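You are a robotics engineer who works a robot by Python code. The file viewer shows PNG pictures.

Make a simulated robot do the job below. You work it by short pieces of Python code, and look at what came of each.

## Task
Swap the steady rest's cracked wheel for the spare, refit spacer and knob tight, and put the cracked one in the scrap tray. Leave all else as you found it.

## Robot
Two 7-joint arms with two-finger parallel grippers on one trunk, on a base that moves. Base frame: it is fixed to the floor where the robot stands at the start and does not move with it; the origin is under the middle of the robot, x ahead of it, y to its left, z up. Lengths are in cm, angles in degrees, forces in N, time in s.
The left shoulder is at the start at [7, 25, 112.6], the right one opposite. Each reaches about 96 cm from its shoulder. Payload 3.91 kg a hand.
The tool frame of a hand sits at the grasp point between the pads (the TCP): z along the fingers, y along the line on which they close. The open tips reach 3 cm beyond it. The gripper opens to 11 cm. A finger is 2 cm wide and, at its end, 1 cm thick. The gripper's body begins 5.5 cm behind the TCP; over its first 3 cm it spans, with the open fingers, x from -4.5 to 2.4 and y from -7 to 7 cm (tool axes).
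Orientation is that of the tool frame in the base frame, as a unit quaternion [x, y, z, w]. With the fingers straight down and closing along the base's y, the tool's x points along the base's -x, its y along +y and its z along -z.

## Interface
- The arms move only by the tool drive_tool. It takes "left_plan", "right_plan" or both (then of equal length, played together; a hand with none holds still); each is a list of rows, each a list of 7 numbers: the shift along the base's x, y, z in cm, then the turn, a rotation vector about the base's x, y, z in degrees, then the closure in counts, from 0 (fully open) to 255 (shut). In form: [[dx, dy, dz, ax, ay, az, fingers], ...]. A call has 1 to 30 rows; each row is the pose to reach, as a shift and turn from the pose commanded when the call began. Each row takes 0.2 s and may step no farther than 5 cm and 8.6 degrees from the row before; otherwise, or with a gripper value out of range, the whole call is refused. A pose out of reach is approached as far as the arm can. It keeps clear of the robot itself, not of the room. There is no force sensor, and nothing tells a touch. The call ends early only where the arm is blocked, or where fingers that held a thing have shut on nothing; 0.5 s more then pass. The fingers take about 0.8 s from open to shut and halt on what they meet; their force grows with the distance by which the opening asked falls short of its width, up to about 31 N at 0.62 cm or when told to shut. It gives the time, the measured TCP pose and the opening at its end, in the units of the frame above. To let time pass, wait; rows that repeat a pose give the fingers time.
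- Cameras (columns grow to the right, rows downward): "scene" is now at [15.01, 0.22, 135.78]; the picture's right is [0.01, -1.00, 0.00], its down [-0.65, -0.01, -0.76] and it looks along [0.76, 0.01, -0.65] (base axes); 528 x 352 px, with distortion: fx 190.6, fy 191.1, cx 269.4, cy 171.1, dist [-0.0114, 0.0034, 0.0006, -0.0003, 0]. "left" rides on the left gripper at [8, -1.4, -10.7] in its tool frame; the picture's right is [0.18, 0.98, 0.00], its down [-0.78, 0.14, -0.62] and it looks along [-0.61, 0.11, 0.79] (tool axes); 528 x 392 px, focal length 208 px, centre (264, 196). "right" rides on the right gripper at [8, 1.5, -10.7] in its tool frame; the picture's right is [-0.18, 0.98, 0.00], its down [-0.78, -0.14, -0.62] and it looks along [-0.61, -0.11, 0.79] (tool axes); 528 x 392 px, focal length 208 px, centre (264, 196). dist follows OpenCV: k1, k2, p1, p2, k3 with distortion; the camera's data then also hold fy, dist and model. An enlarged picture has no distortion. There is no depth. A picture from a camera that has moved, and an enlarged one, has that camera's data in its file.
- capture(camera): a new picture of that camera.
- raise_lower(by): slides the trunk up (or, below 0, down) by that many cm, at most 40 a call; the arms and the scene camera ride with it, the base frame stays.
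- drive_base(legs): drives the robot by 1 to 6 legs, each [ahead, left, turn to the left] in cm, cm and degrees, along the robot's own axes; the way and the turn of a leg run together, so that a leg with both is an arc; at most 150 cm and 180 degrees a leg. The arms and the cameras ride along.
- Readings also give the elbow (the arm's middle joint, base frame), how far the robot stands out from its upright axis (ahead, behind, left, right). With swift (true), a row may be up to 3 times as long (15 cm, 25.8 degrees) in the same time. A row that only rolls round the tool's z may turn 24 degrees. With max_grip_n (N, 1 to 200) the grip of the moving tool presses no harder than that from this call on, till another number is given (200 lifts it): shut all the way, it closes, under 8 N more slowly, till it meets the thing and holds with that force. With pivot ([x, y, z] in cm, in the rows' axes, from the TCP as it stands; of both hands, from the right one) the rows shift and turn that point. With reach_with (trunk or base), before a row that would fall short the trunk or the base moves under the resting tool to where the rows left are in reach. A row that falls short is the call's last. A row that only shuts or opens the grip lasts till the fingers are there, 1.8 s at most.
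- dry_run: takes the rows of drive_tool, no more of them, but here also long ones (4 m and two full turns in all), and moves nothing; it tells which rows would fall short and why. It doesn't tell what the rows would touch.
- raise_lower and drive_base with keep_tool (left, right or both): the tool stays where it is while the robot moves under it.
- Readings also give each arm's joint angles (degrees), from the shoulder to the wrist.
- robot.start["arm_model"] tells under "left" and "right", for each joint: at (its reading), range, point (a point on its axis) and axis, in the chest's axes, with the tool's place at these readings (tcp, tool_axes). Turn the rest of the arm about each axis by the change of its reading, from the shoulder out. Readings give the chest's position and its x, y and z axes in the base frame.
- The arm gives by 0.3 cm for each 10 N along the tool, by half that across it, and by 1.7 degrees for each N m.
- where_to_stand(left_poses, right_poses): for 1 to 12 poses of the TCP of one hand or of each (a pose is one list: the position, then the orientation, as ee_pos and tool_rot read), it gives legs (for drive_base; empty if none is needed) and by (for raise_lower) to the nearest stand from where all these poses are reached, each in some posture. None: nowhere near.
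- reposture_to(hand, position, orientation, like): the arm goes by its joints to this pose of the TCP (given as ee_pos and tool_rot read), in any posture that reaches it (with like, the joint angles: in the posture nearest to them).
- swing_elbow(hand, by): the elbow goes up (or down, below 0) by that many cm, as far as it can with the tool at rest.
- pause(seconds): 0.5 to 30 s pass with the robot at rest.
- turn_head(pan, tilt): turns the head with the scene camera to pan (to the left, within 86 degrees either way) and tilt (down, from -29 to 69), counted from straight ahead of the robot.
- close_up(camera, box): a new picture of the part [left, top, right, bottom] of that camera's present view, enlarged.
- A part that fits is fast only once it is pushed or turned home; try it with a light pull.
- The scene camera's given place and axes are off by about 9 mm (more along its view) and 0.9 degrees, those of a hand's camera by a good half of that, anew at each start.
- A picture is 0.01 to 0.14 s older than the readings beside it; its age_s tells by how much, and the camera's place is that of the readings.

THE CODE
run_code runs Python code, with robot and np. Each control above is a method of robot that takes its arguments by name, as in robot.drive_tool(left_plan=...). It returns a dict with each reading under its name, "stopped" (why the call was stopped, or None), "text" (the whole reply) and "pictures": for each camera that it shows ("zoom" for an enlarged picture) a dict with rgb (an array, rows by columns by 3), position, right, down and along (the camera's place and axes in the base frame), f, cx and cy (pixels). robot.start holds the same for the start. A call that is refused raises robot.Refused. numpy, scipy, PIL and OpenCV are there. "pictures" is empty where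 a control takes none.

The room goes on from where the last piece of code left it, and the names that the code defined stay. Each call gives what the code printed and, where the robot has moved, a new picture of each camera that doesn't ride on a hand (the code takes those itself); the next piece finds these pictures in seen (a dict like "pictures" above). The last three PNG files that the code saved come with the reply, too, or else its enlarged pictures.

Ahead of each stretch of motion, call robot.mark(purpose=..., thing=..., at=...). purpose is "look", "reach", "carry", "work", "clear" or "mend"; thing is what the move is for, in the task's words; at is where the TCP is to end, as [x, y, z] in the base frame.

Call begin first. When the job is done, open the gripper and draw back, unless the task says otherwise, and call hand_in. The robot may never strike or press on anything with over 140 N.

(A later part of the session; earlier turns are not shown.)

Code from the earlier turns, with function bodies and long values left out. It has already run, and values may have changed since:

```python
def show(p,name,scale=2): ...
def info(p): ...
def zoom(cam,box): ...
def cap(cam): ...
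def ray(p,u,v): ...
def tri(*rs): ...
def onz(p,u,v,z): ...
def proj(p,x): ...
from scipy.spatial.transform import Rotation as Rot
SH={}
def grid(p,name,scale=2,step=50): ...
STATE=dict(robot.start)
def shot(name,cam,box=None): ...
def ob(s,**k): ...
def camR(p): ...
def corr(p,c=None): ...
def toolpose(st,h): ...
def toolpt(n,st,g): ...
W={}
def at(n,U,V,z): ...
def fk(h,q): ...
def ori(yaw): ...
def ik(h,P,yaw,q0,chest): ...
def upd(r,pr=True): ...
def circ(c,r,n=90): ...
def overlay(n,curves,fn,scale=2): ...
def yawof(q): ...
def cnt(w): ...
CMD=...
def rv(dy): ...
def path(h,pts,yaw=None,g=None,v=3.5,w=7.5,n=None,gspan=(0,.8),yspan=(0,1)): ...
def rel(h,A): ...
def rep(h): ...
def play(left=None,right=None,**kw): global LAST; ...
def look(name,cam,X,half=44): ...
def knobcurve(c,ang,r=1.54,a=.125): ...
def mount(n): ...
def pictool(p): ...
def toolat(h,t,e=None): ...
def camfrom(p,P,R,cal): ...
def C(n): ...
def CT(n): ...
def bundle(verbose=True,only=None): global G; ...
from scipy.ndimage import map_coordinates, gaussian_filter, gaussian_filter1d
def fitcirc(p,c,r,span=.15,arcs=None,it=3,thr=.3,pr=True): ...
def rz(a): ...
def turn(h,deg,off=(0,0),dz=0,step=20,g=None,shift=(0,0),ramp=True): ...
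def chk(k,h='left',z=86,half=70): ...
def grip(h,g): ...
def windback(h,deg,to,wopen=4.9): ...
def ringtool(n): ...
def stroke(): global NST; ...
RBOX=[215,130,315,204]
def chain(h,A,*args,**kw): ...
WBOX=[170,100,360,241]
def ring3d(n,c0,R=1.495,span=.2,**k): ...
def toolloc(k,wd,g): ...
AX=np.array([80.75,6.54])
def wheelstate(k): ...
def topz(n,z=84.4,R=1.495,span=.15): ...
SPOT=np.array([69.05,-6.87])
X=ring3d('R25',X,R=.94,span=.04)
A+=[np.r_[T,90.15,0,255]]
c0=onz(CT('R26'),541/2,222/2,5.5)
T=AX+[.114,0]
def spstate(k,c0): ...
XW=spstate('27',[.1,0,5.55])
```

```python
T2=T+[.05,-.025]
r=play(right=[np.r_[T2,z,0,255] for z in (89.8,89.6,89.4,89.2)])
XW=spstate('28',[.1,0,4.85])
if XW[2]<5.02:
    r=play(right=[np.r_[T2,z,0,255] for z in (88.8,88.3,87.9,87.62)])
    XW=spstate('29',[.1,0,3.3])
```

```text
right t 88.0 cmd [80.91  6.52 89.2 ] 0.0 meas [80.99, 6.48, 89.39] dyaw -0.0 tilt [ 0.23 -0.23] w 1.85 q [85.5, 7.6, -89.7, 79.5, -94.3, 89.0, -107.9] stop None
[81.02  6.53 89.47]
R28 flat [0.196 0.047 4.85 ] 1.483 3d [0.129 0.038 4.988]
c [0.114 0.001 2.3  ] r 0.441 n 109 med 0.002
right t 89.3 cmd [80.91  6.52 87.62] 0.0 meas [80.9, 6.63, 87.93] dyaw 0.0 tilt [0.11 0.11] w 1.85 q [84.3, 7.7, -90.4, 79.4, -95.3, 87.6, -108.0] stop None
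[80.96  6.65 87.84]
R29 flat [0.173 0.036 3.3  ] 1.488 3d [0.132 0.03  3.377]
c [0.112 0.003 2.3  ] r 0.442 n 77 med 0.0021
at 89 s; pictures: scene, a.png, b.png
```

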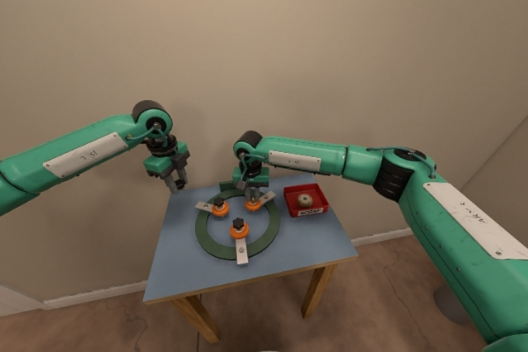

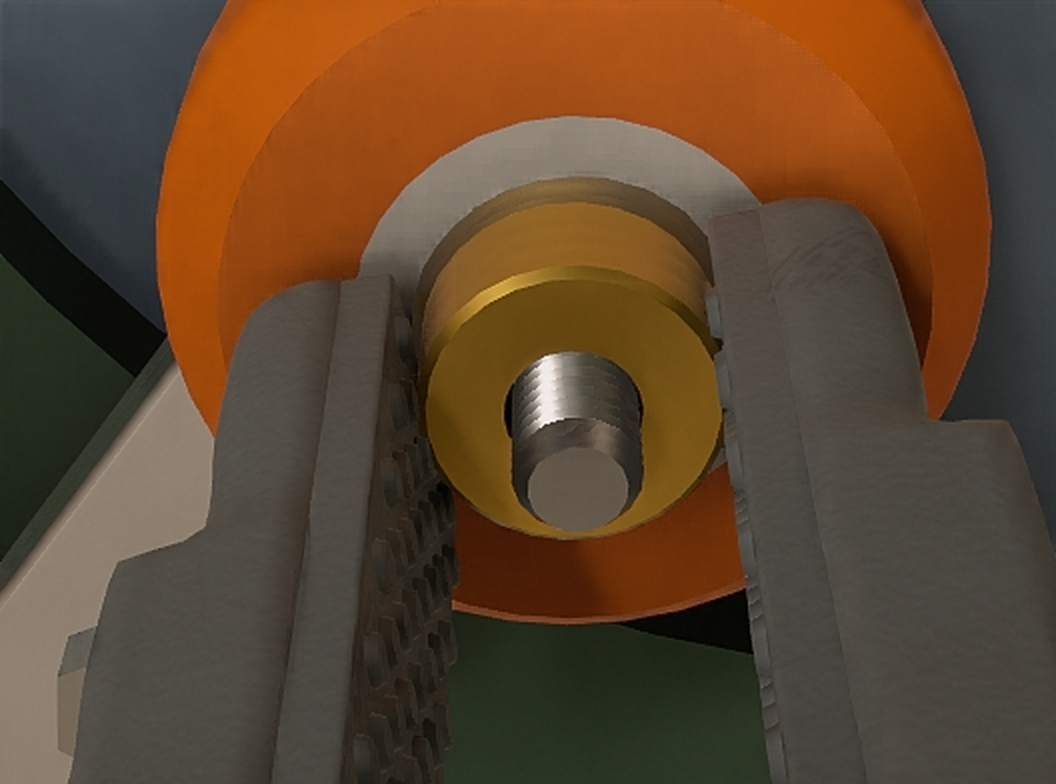

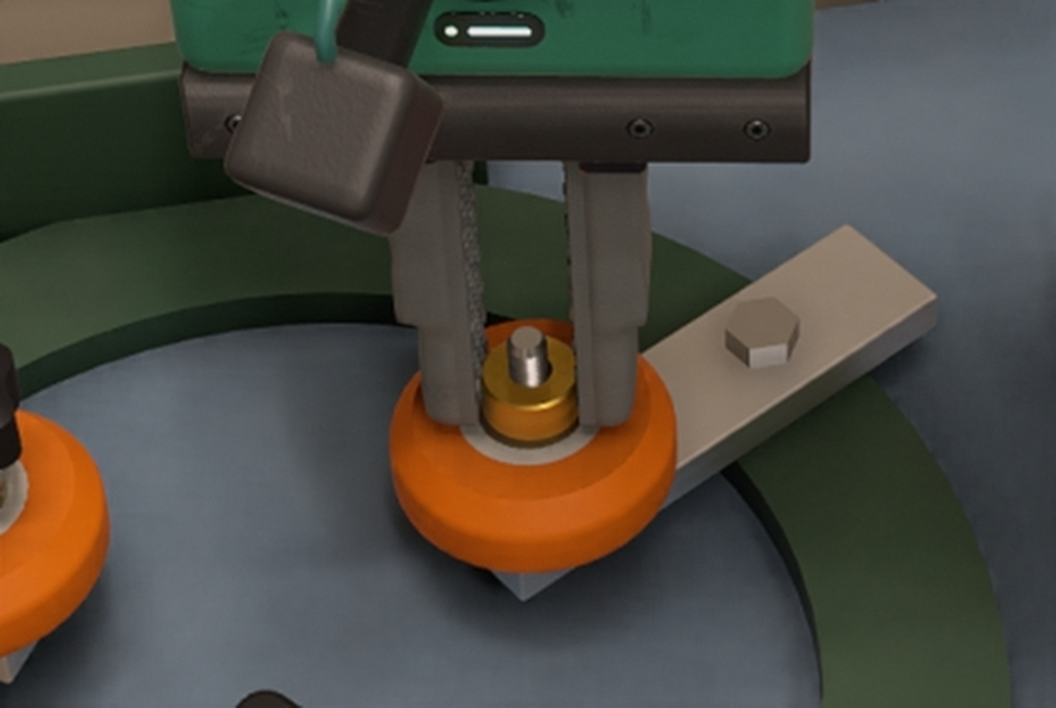

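```python
T3=T2+[-.05,0.01]
r=play(right=[np.r_[T3,87.42,0,255],np.r_[T3,87.42,0,255],np.r_[T3,87.5,0,cnt(4.0)]])
shot('R30','right',RBOX); show(SH['R30'],'c.png'); ring3d('R30',[.1,0,3.2],R=1.497,span=.2,arcs=[(-75,75)])
shot('L30','left'); Pl=pictool(SH['L30'])[0]; print(Pl,STATE['left_ee_pos'],STATE['left_width'])
CMD['left']['p']=(Pl+np.array(STATE['left_ee_pos']))/2
robot.mark(purpose='carry',thing='knob',at=[*AX,88.9])
AR=path('right',[[*T3,97],[70,-18,102]],g=0,gspan=(.3,.9))
c=CMD['left']; AL=[np.r_[c['p'],c['yaw'],255]]*4+path('left',[[AX[0],AX[1]+.5,97.5],[*AX,90.8]],v=3.0)+[np.r_[AX,90.4,c['yaw'],255]]
for i in range(len(AL)): print(AL[i][:3].round(1),AR[min(i,len(AR)-1)][:3].round(1))
r=play(left=AL,right=AR)
LBOX=[200,110,340,214]
shot('L31','left',LBOX); show(SH['L31'],'a.png'); print(pictool(SH['L31'])[0])
look('S31','scene',[*AX,86],30); show(SH['S31'],'b.png')
```

```text
right t 90.7 cmd [80.86  6.52 87.5 ] 0.0 meas [81.04, 6.54, 87.54] dyaw 0.0 tilt [0.11 0.  ] w 3.99 q [84.2, 7.6, -90.5, 79.1, -95.4, 87.6, -108.2] stop None
R30 flat [0.235 0.034 3.2  ] 1.495 3d [0.226 0.033 3.216]
[76.82076472 27.82259514 97.66099482] [76.83, 27.87, 97.6] 3.41
[76.8 27.8 97.6] [80.8  6.5 88.5]
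[76.8 27.8 97.6] [80.6  6.  90.2]
[76.8 27.8 97.6] [80.1  4.8 92.2]
[76.8 27.8 97.6] [79.3  2.9 94.1]
[77.  27.  97.6] [78.2  0.5 95.8]
[77.3 25.5 97.6] [77.  -2.2 97.3]
[77.6 23.6 97.5] [75.7 -5.2 98.5]
[78.1 21.2 97.4] [74.4 -8.1 99.5]
[78.6 18.7 97.1] [ 73.2 -10.9 100.3]
[79.1 16.  96.8] [ 72.  -13.4 101. ]
[79.5 13.3 96.2] [ 71.1 -15.5 101.5]
[80.  10.9 95.4] [ 70.4 -17.1 101.8]
[80.4  8.8 94.3] [ 70. -18. 102.]
[80.6  7.4 93. ] [ 70. -18. 102.]
[80.7  6.7 91.6] [ 70. -18. 102.]
[80.8  6.5 90.8] [ 70. -18. 102.]
[80.8  6.5 90.4] [ 70. -18. 102.]
left t 95.1 cmd [80.75  6.54 90.4 ] 252.5 meas [80.87, 6.51, 90.74] dyaw 0.09 tilt [ 0.3  -0.21] w 3.41 q [78.9, 23.7, -78.7, 92.3, -100.2, 97.1, 139.2] stop None
right t 95.1 cmd [ 70. -18. 102.] 0.0 meas [70.14, -18.06, 102.13] dyaw 0.11 tilt [0. 0.] w 10.93 q [94.2, 46.0, -80.9, 117.4, -81.9, 99.3, -107.6] stop None
[80.87931583  6.34845978 90.57773937]
at 95 s; pictures: scene, c.png, a.png, b.png
```

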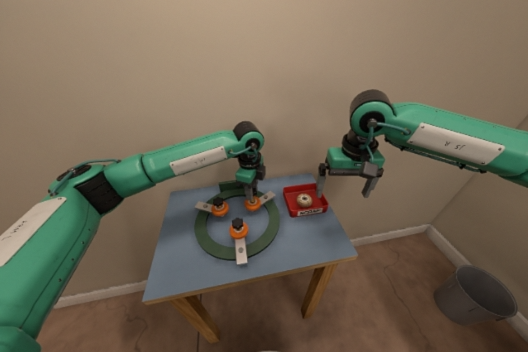

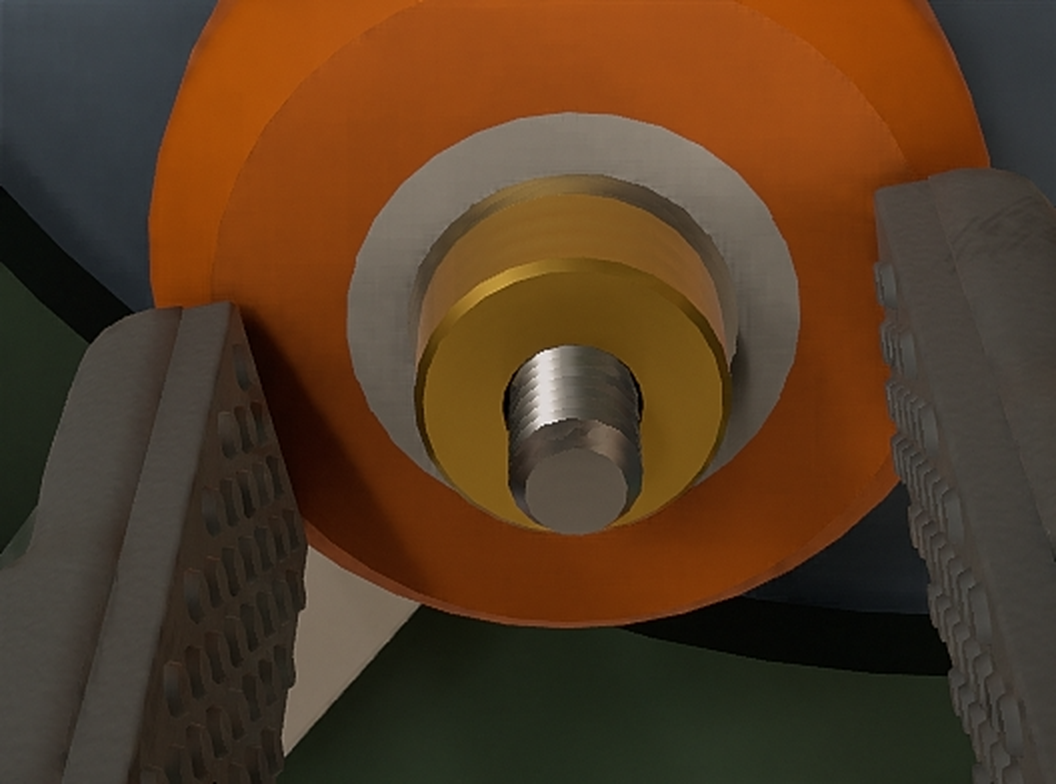

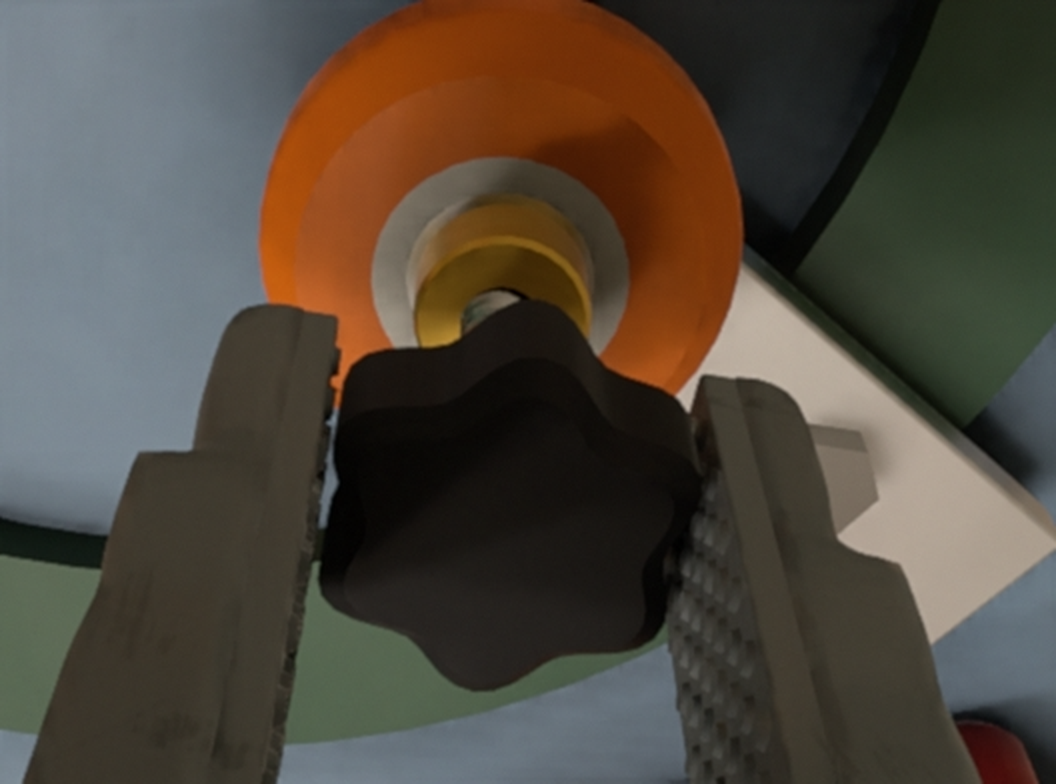

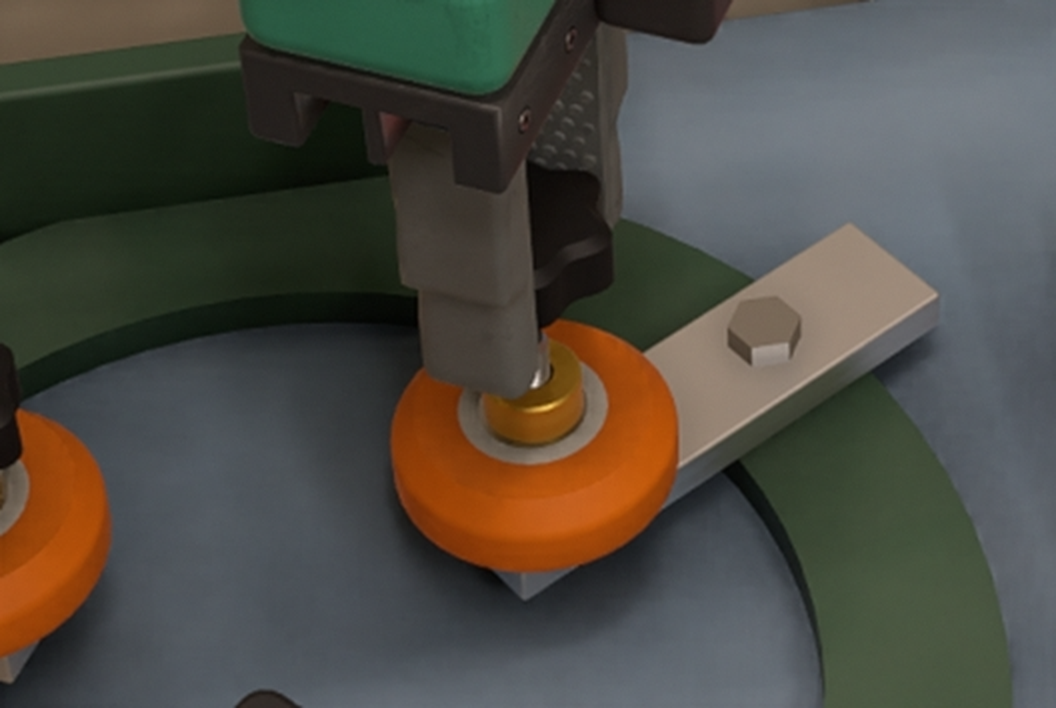

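```python
for n,c0 in [('L3a',[.163,0,4.1]),('L6',[0,0,4.1]),('L7',[.06,0,4.1]),('Lu2a',[.02,0,4.1]),('Lu2b',[.08,0,4.1]),('Lu4a',[.167,-.026,4.1]),('Lu4b',[.08,0,4.8])]:
    ring3d(n,c0,R=1.492,span=.1,arcs=[(-85,85)])
c0=onz(CT('L31'),500/2,277/2,6.2)
X=ring3d('L31',c0,R=1.492,span=.15,arcs=[(-110,110)]); ring3d('L31',X,R=2.39,span=.1,arcs=[(-80,80)])
P,R=pictool(SH['L31']); print('offset in base',(R@X).round(3))
```

```text
L3a flat [ 0.138 -0.001  4.1  ] 1.495 3d [ 0.152 -0.004  4.073]
L6 flat [-0.025  0.007  4.1  ] 1.495 3d [-0.009  0.004  4.07 ]
L7 flat [ 0.039 -0.007  4.1  ] 1.478 3d [-0.034  0.007  4.24 ]
Lu2a flat [ 0.001 -0.008  4.1  ] 1.483 3d [-0.048  0.001  4.193]
Lu2b flat [ 0.057 -0.021  4.1  ] 1.471 3d [-0.051 -0.001  4.309]
Lu4a flat [ 0.145 -0.019  4.1  ] 1.464 3d [0.    0.009 4.382]
Lu4b flat [0.023 0.061 4.8  ] 1.495 3d [0.041 0.058 4.764]
L31 flat [ 0.066 -0.041  6.2  ] 1.494 3d [ 0.075 -0.042  6.18 ]
L31 flat [ 0.076 -0.048  6.18 ] 2.376 3d [ 0.03  -0.039  6.281]
offset in base [-0.041  0.097 -6.18 ]
at 95 s; pictures: none, as the robot has not moved
```

```python
CMD['left']['p']=np.r_[AX-[-.03,.09],84.4+6.2]
r=play(left=[np.r_[AX,z,252.5,255] for z in (90.2,89.85,89.6,89.35,89.1,88.9,88.78)])
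def kstate(k,d,x=0):
    n='L'+k; shot(n,'left',LBOX); show(SH[n],'a.png'); print('pic',pictool(SH[n])[0].round(2))
    return ring3d(n,[x,0,d],R=1.492,span=.2,arcs=[(-85,85)])
X=kstate('32',4.47)
look('S32','scene',[*AX,86],30); show(SH['S32'],'b.png')
```

```text
left t 96.8 cmd [80.75  6.54 88.78] 252.5 meas [80.82, 6.66, 89.4] dyaw -0.16 tilt [0.02 0.16] w 3.41 q [77.7, 24.1, -79.2, 92.2, -101.2, 95.8, 138.6] stop None
pic [80.7   6.65 89.32]
L32 flat [ 0.118 -0.037  4.47 ] 1.455 3d [-0.078  0.001  4.86 ]
at 97 s; pictures: scene, a.png, b.png
```

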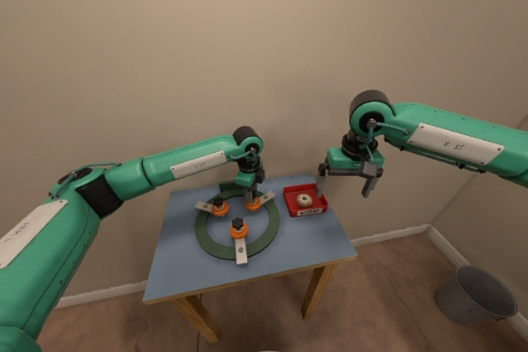

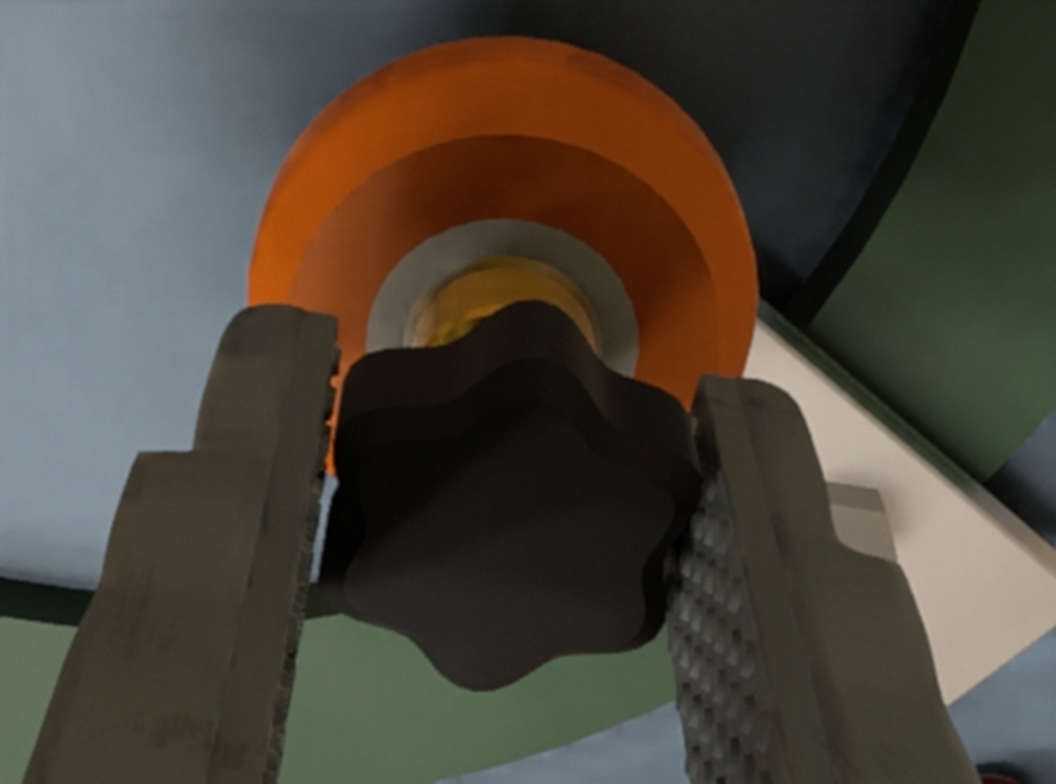

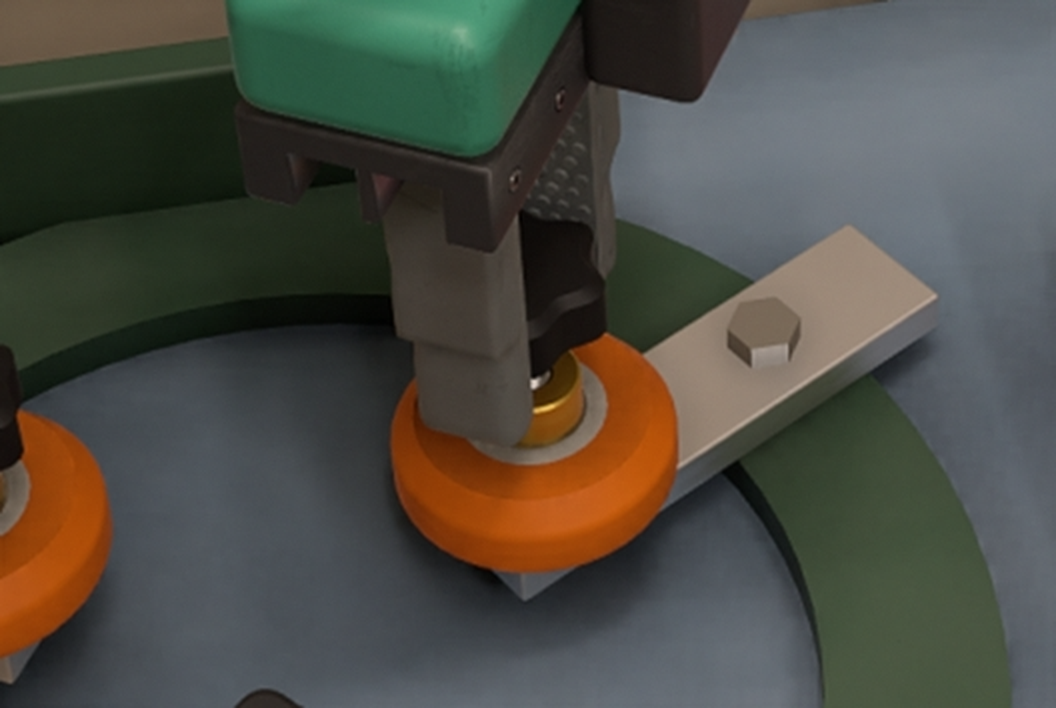

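```python
T=AX+[-.03,-.10]
r=play(left=[np.r_[AX,89.25,252.5,255],np.r_[T,89.3,252.5,255],np.r_[T,89.15,252.5,255],np.r_[T,89.0,252.5,255]])
X=kstate('33',4.65)
look('S33','scene',[*AX,86],30); show(SH['S33'],'b.png')
```

```text
left t 97.8 cmd [80.72  6.44 89.  ] 252.5 meas [80.8, 6.62, 89.37] dyaw -0.16 tilt [0.09 0.07] w 3.41 q [77.7, 24.0, -79.2, 92.3, -101.2, 95.9, 138.8] stop None
pic [80.85  6.49 89.17]
L33 flat [0.045 0.002 4.65 ] 1.477 3d [-0.032  0.017  4.803]
at 98 s; pictures: scene, a.png, b.png
```

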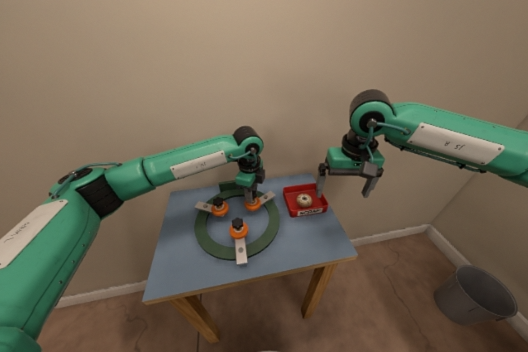

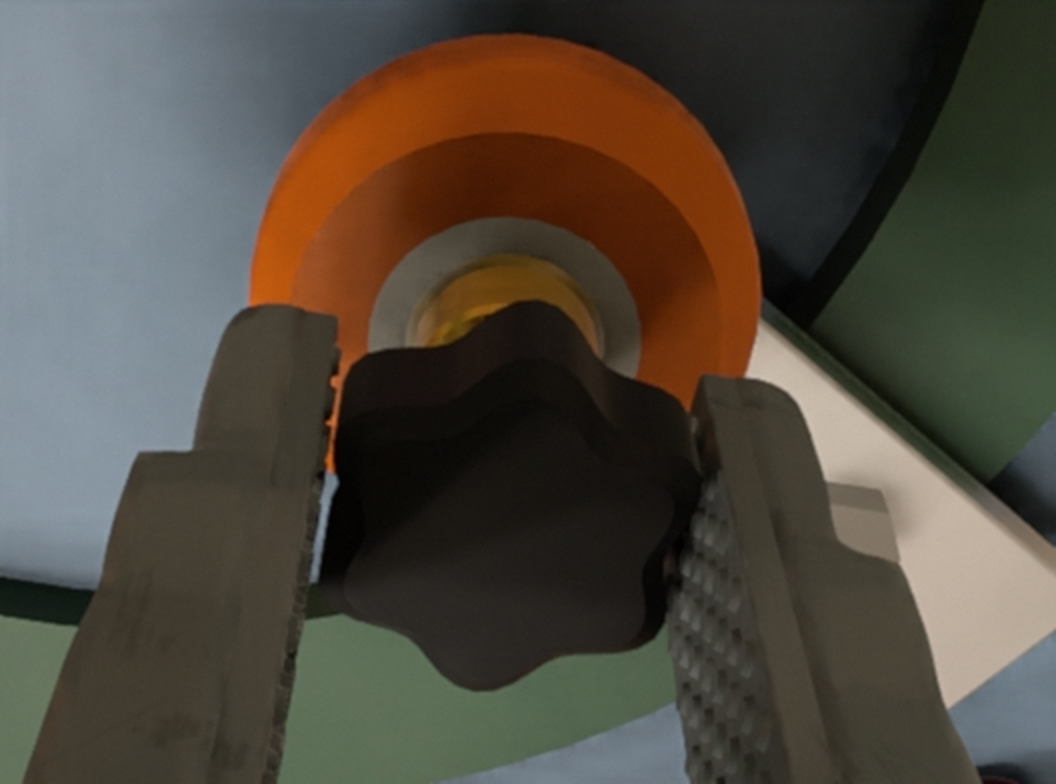

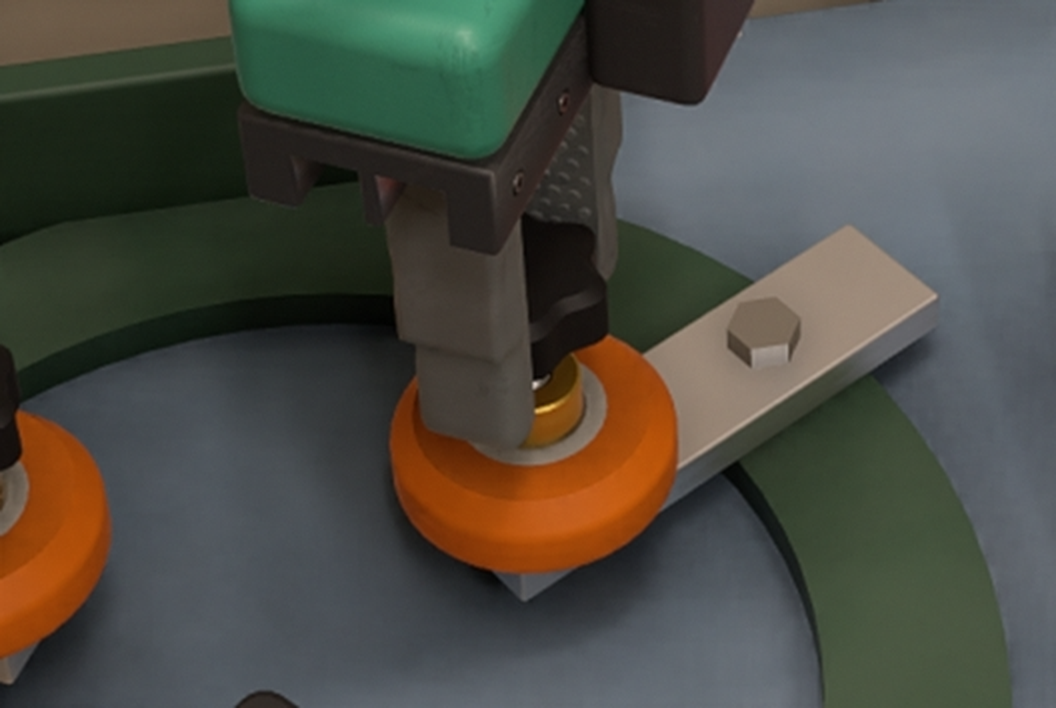

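```python
robot.mark(purpose='work',thing='knob (screw on tight)',at=[*AX,88.4])
r=play(left=turn('left',-300,dz=-0.12,step=20))
X=kstate('34',4.65)
look('S34','scene',[*AX,86],30); show(SH['S34'],'b.png')
```

```text
left t 101.4 cmd [80.72  6.44 88.88] -47.5 meas [80.87, 6.76, 88.74] dyaw -0.15 tilt [ 0.06 -0.15] w 3.41 q [85.1, 24.6, -90.0, 92.2, -94.5, 88.0, -160.2] stop None
pic [80.81  6.5  88.85]
L34 flat [-0.175  0.074  4.65 ] 1.528 3d [0.014 0.036 4.283]
at 101 s; pictures: scene, a.png, b.png
```

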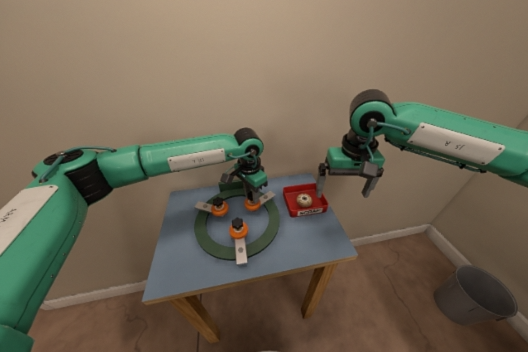

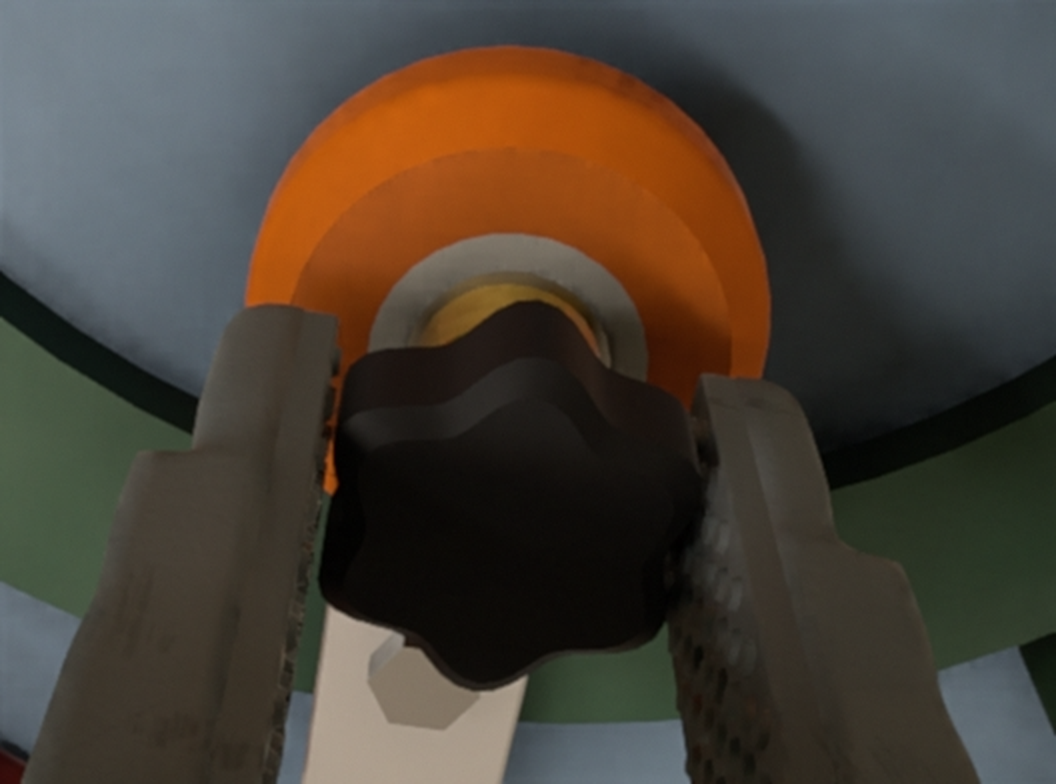

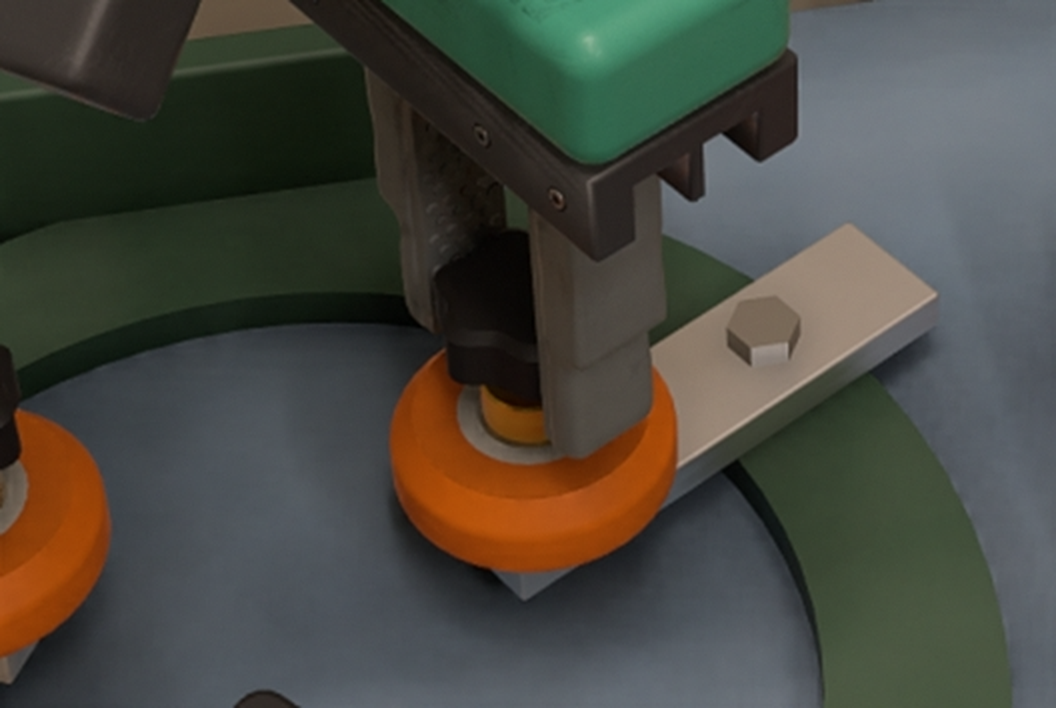

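```python
c=CMD['left']; z0=c['p'][2]
r=play(left=[np.r_[T,z0+.15,-47.5,255],np.r_[T,z0+.3,-47.5,255]])
X=kstate('35',4.35); ring3d('L34',[0,0,4.35],R=1.492,span=.2,arcs=[(-85,85)])
```

```text
left t 101.8 cmd [80.72  6.44 89.18] -47.5 meas [80.87, 6.76, 88.74] dyaw -0.15 tilt [ 0.16 -0.2 ] w 3.41 q [85.2, 24.7, -90.0, 92.3, -94.4, 88.1, -160.2] stop None
pic [80.68  6.34 88.89]
L35 flat [-0.023  0.046  4.35 ] 1.499 3d [0.015 0.038 4.277]
L34 flat [-0.02   0.043  4.35 ] 1.499 3d [0.014 0.036 4.284]
at 102 s; pictures: scene, a.png
```

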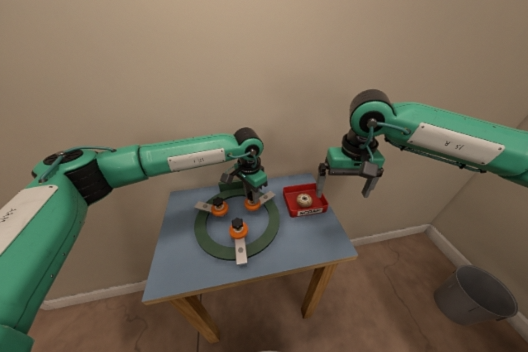

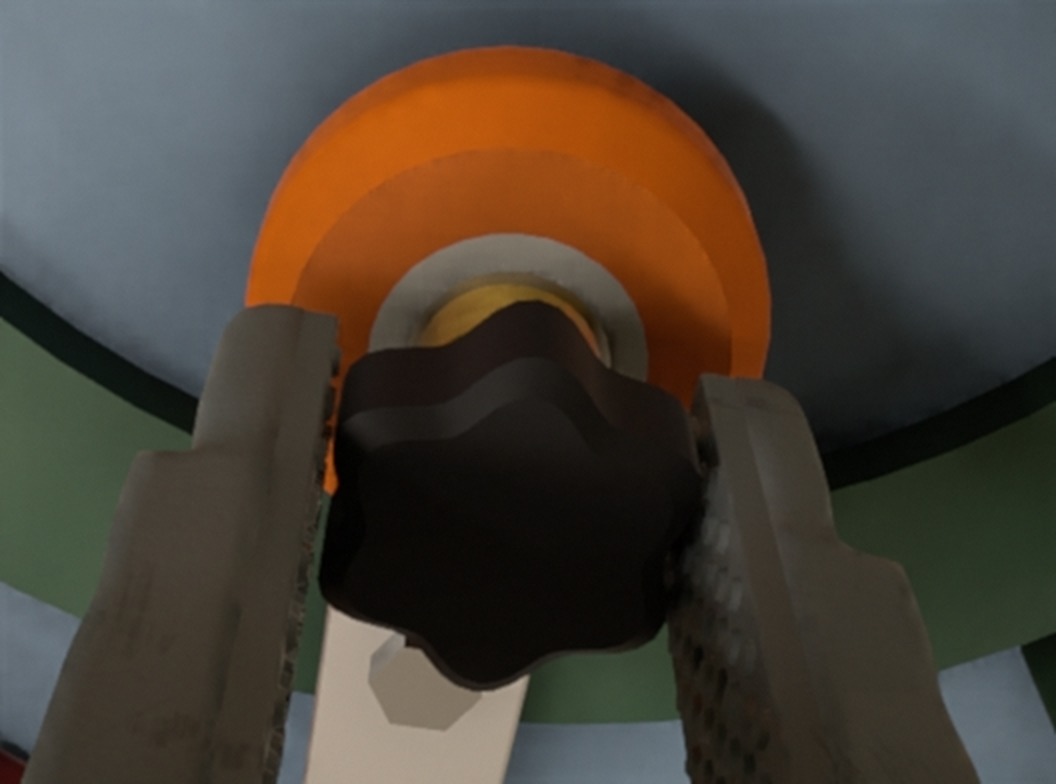

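```python
T=np.array([80.73,6.48]); zc=88.8
def dyaw(): return (yawof(STATE['left_tool_rot'])[0]-CMD['left']['yaw']+180)%360-180
for i in range(3):
    r=play(left=windback('left',300,[*T,zc])); X=kstate(f't{i}a',zc-84.45)
    if r['stopped'] or abs(STATE['left_width']-3.41)>.08 or np.hypot(*X[:2])>.3: print('check'); break
    off=-(pictool(SH[f'Lt{i}a'])[1]@np.r_[X[0],0,0])[:2]
    r=play(left=turn('left',-300,off=off if abs(X[0])>.08 else (0,0),dz=-0.105,step=22)); zc-=.105; X=kstate(f't{i}b',X[2]-.1,X[0])
    if r['stopped'] or abs(STATE['left_width']-3.41)>.04 or abs(dyaw())>.8: print('tight?'); break
look('S36','scene',[*AX,86],44); overlay('S36',[W[k] for k in('RB','RAf','RAn')],'b.png')
```

```text
left t 106.2 cmd [80.73  6.48 88.8 ] 252.5 meas [80.84, 6.79, 88.84] dyaw 0.09 tilt [-0.09 -0.07] w 3.41 q [78.1, 24.2, -80.1, 92.3, -100.7, 95.1, 139.0] stop None
pic [80.76  6.75 88.89]
Lt0a flat [-0.128  0.042  4.35 ] 1.494 3d [-0.118  0.04   4.331]
left t 109.6 cmd [80.62  6.45 88.7 ] -47.5 meas [80.6, 6.8, 88.74] dyaw -0.15 tilt [ 0.1  -0.05] w 3.41 q [85.3, 24.7, -90.4, 92.4, -94.5, 87.8, -160.1] stop None
pic [80.69  6.6  88.66]
Lt0b flat [-0.18   0.028  4.231] 1.494 3d [-0.168  0.026  4.208]
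left t 114.2 cmd [80.73  6.48 88.7 ] 252.5 meas [80.73, 6.82, 88.73] dyaw -0.16 tilt [ 0.14 -0.19] w 3.41 q [78.3, 24.1, -80.7, 92.1, -100.7, 94.9, 138.8] stop None
pic [80.84  6.83 88.77]
Lt1a flat [-0.141  0.043  4.245] 1.497 3d [-0.114  0.038  4.193]
left t 117.6 cmd [80.62  6.46 88.59] -47.5 meas [80.69, 6.66, 88.65] dyaw -0.15 tilt [ 0.16 -0.2 ] w 3.41 q [86.1, 24.8, -91.5, 92.3, -93.6, 87.0, -160.2] stop None
pic [80.65  6.76 88.65]
Lt1b flat [-0.16   0.032  4.093] 1.486 3d [-0.193  0.039  4.156]
left t 122.4 cmd [80.73  6.48 88.59] 252.5 meas [80.93, 6.76, 88.67] dyaw -0.07 tilt [0. 0.] w 3.41 q [78.0, 24.2, -80.6, 92.2, -101.0, 94.7, 138.9] stop None
pic [80.81  6.71 88.53]
Lt2a flat [-0.148  0.039  4.14 ] 1.499 3d [-0.112  0.032  4.073]
left t 125.7 cmd [80.62  6.46 88.48] -47.5 meas [80.73, 6.71, 88.46] dyaw -0.15 tilt [0. 0.] w 3.41 q [85.6, 24.8, -91.2, 92.5, -94.3, 87.0, -160.0] stop None
pic [80.62  6.6  88.45]
Lt2b flat [-0.165  0.028  3.973] 1.493 3d [-0.158  0.026  3.96 ]
at 126 s; pictures: scene, a.png, b.png
```

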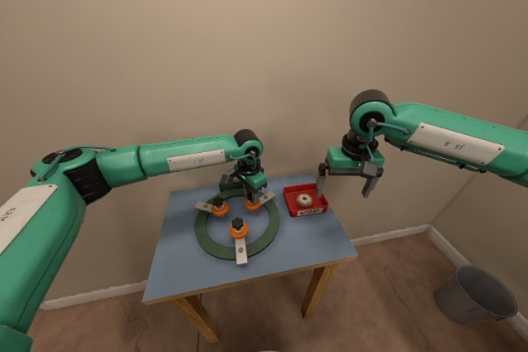

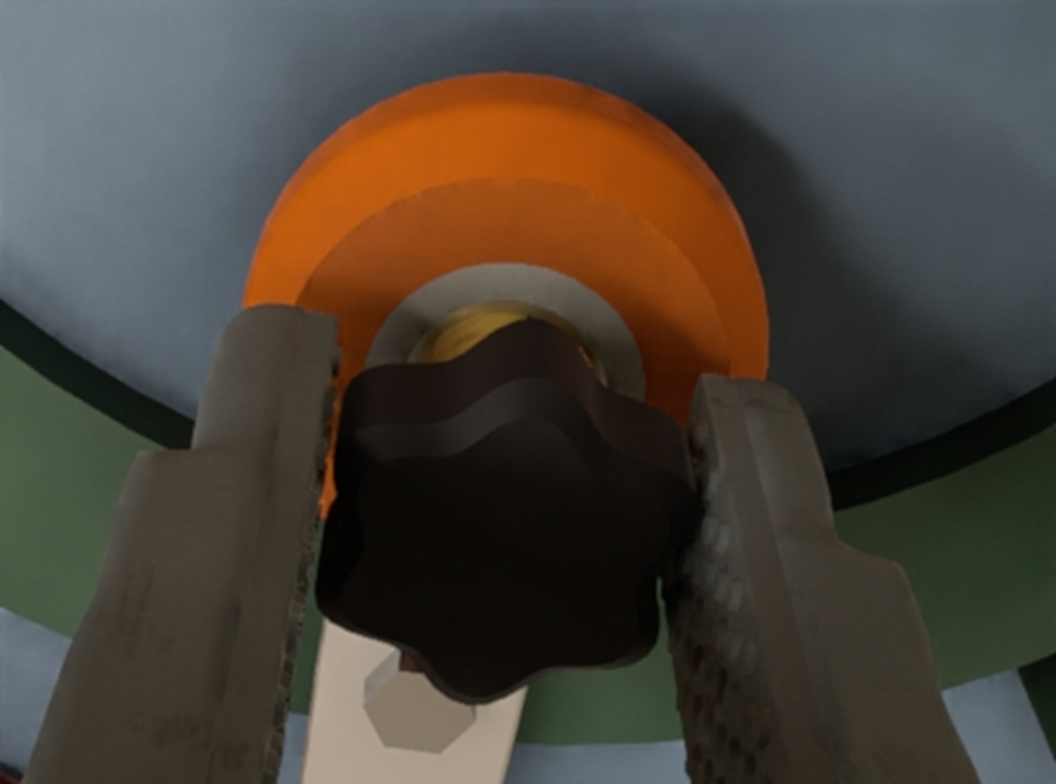

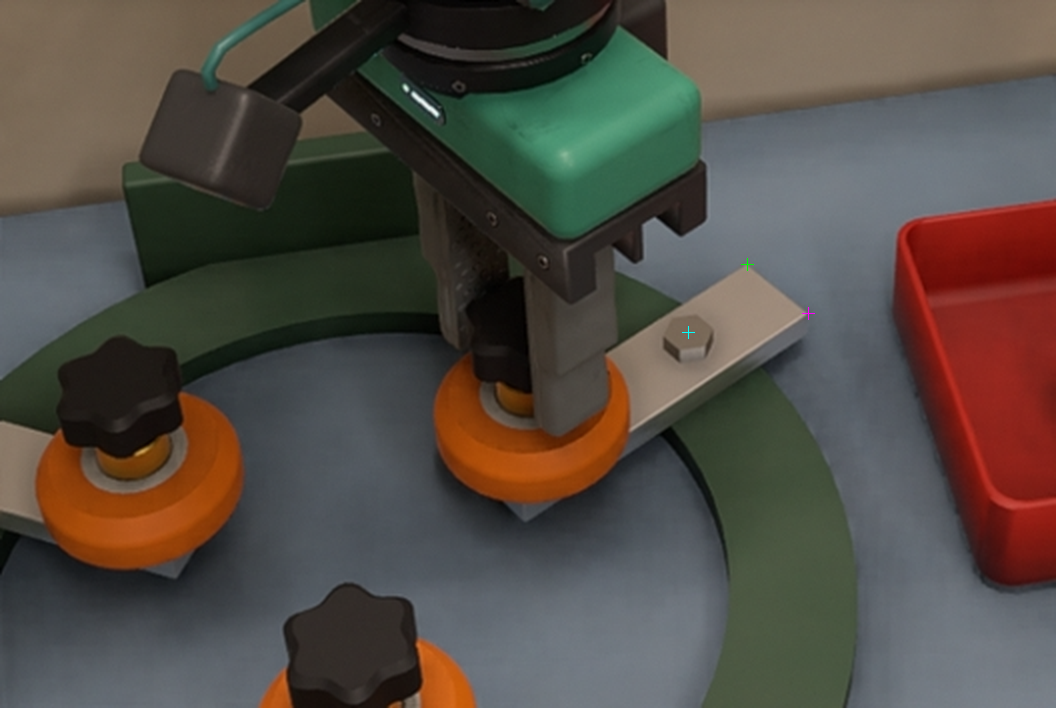

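```python
T=np.array([80.68,6.33])
r=play(left=windback('left',300,[*T,zc])); X=kstate('t3a',zc-84.47)
off=-(pictool(SH['Lt3a'])[1]@np.r_[X[0],0,0])[:2]; PIV=CMD['left']['p'][:2]-off
for d,st in ((-200,20),(-60,12),(-30,8)):
    r=play(left=turn('left',d,off=CMD['left']['p'][:2]-PIV,dz=d/360*.125,step=st))
    if r['stopped'] or abs(STATE['left_width']-3.41)>.04 or abs(dyaw())>.8: print('tight?'); break
X=kstate('t3b',X[2]-.1,X[0])
look('S37','scene',[*AX,86],44); overlay('S37',[W[k] for k in('RB','RAf','RAn')],'b.png')
```

```text
left t 130.2 cmd [80.68  6.33 88.48] 252.5 meas [80.73, 6.61, 88.53] dyaw 0.09 tilt [ 0.07 -0.09] w 3.41 q [77.8, 24.1, -80.2, 92.3, -101.1, 94.9, 139.1] stop None
pic [80.72  6.54 88.49]
Lt3a flat [0.044 0.037 4.015] 1.489 3d [0.03  0.04  4.041]
left t 132.8 cmd [80.71  6.38 88.42] 52.5 meas [80.63, 6.51, 88.52] dyaw -0.29 tilt [-0.   -0.26] w 3.41 q [83.6, 24.6, -88.5, 92.3, -96.1, 88.8, -60.2] stop None
left t 134.3 cmd [80.72  6.35 88.39] -7.5 meas [80.84, 6.58, 88.38] dyaw 0.85 tilt [ 0.34 -0.13] w 3.41 q [84.6, 24.6, -89.8, 91.9, -94.9, 87.9, -119.4] stop None
tight?
pic [80.81  6.55 88.38]
Lt3b flat [ 0.111 -0.003  3.941] 1.489 3d [0.095 0.    3.973]
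at 134 s; pictures: scene, a.png, b.png
```

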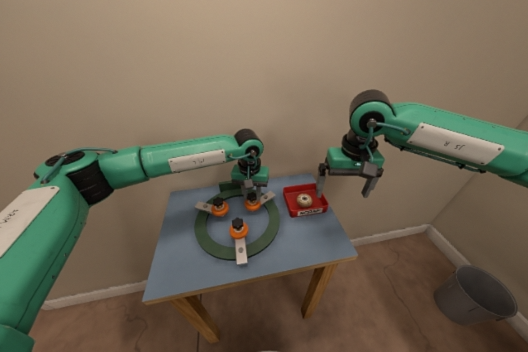

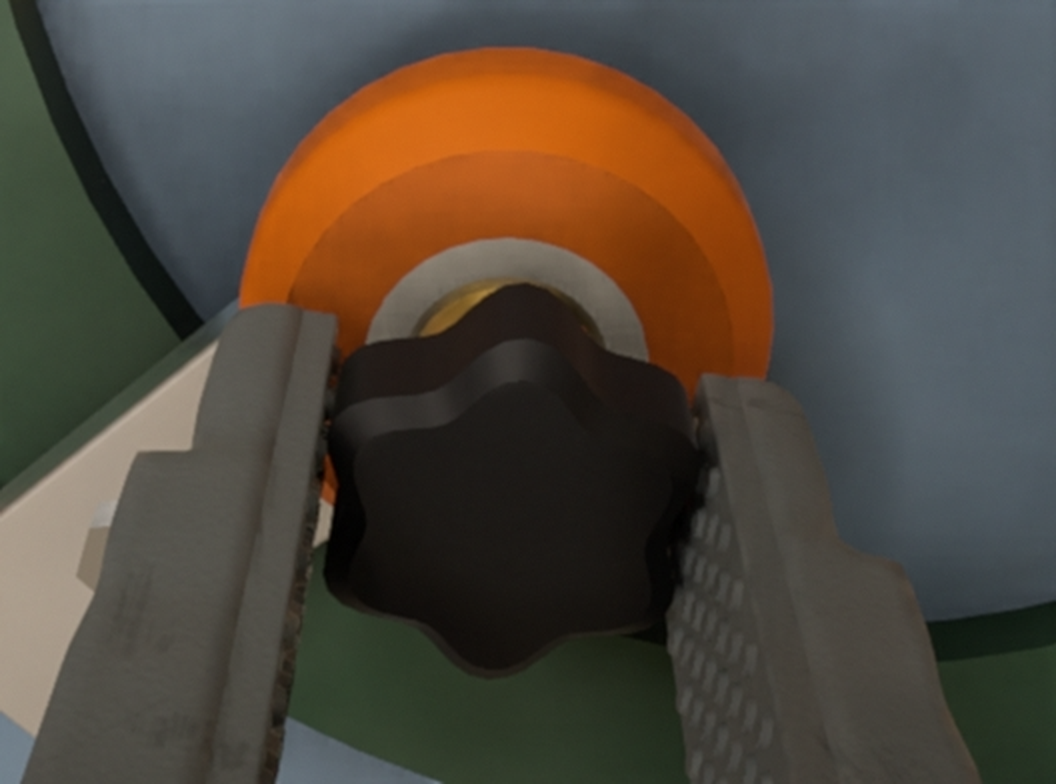

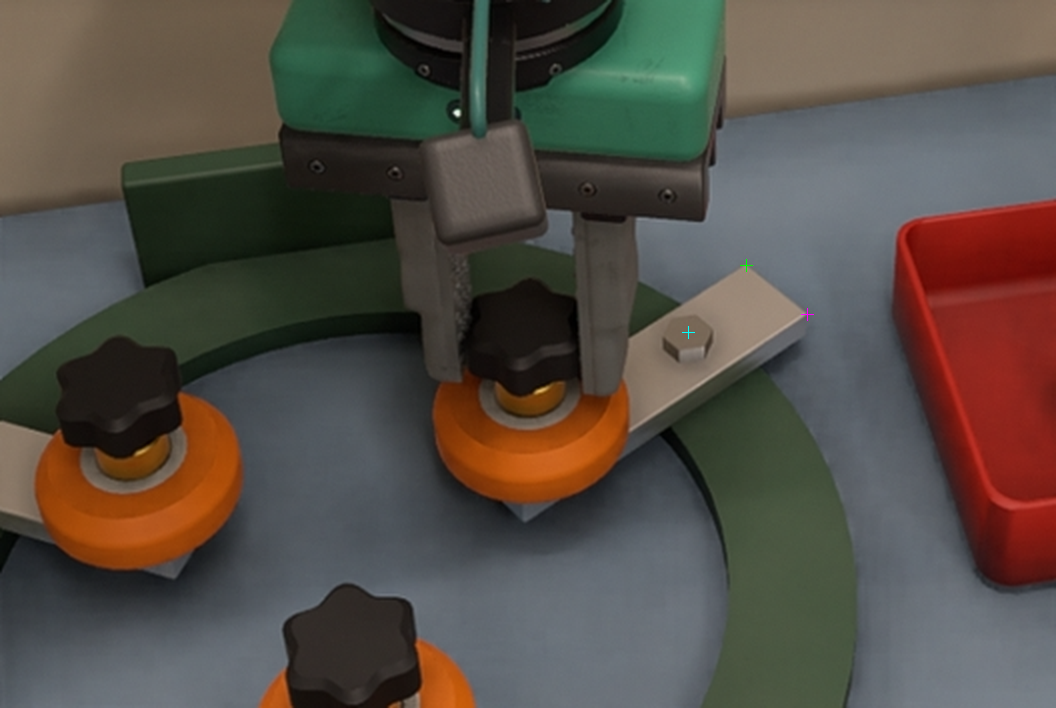

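```python
from scipy.optimize import minimize
def kang(n,x0=0.05):
    p=CT(n); im=gaussian_filter(np.sqrt(p['rgb'].astype(float)),(1,1,0))
    gm=np.sqrt(sum(np.gradient(im[...,j],axis=0)**2+np.gradient(im[...,j],axis=1)**2 for j in range(3))); gm=np.minimum(gm,np.percentile(gm,98))
    def f(x):
        uv=proj(p,knobcurve([x[0],x[1],1.05],x[2],x[3],.145)[62:119])-.5
        return -map_coordinates(gm,[uv[:,1],uv[:,0]],order=1).mean()
    best=min(((f([x,0,a,1.8]),x,a) for x in np.arange(x0-.3,x0+.3,.02) for a in np.arange(-30,30,1.)))
    s=minimize(lambda y:f([y[0],0,y[1],1.8]),best[1:],method='Nelder-Mead')
    hy=yawof(Rot.from_matrix(pictool(SH[n])[1]).as_quat())[0]
    print(n,'knob in hand',s.x.round(2),'hand yaw',round(hy,1),'knob yaw',round(hy-s.x[1],1)); return s.x
kang('Lt3a'); kang('Lt3b'); kang('L3a')
r=play(left=turn('left',-8,off=CMD['left']['p'][:2]-PIV,step=4,ramp=False))
X=kstate('t3c',3.95,.09); kang('Lt3c')
look('S38','scene',[*AX,86],44); overlay('S38',[W[k] for k in('RB','RAf','RAn')],'b.png')
```

```text
Lt3a knob in hand [0.03 0.93] hand yaw -107.3 knob yaw -108.3
Lt3b knob in hand [ 0.27 -5.8 ] hand yaw -6.7 knob yaw -0.9
L3a knob in hand [0.25 0.81] hand yaw -47.3 knob yaw -48.1
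left t 135.0 cmd [80.72  6.35 88.39] -15.5 meas [80.76, 6.47, 88.4] dyaw 0.8 tilt [-0.01 -0.11] w 3.35 q [84.7, 24.7, -90.0, 92.3, -95.0, 87.7, -127.3] stop None
pic [80.78  6.52 88.45]
Lt3c flat [-0.013  0.01   3.95 ] 1.491 3d [-0.018  0.011  3.959]
Lt3c knob in hand [  0.14 -13.87] hand yaw -14.8 knob yaw -1.0
at 135 s; pictures: scene, a.png, b.png
```

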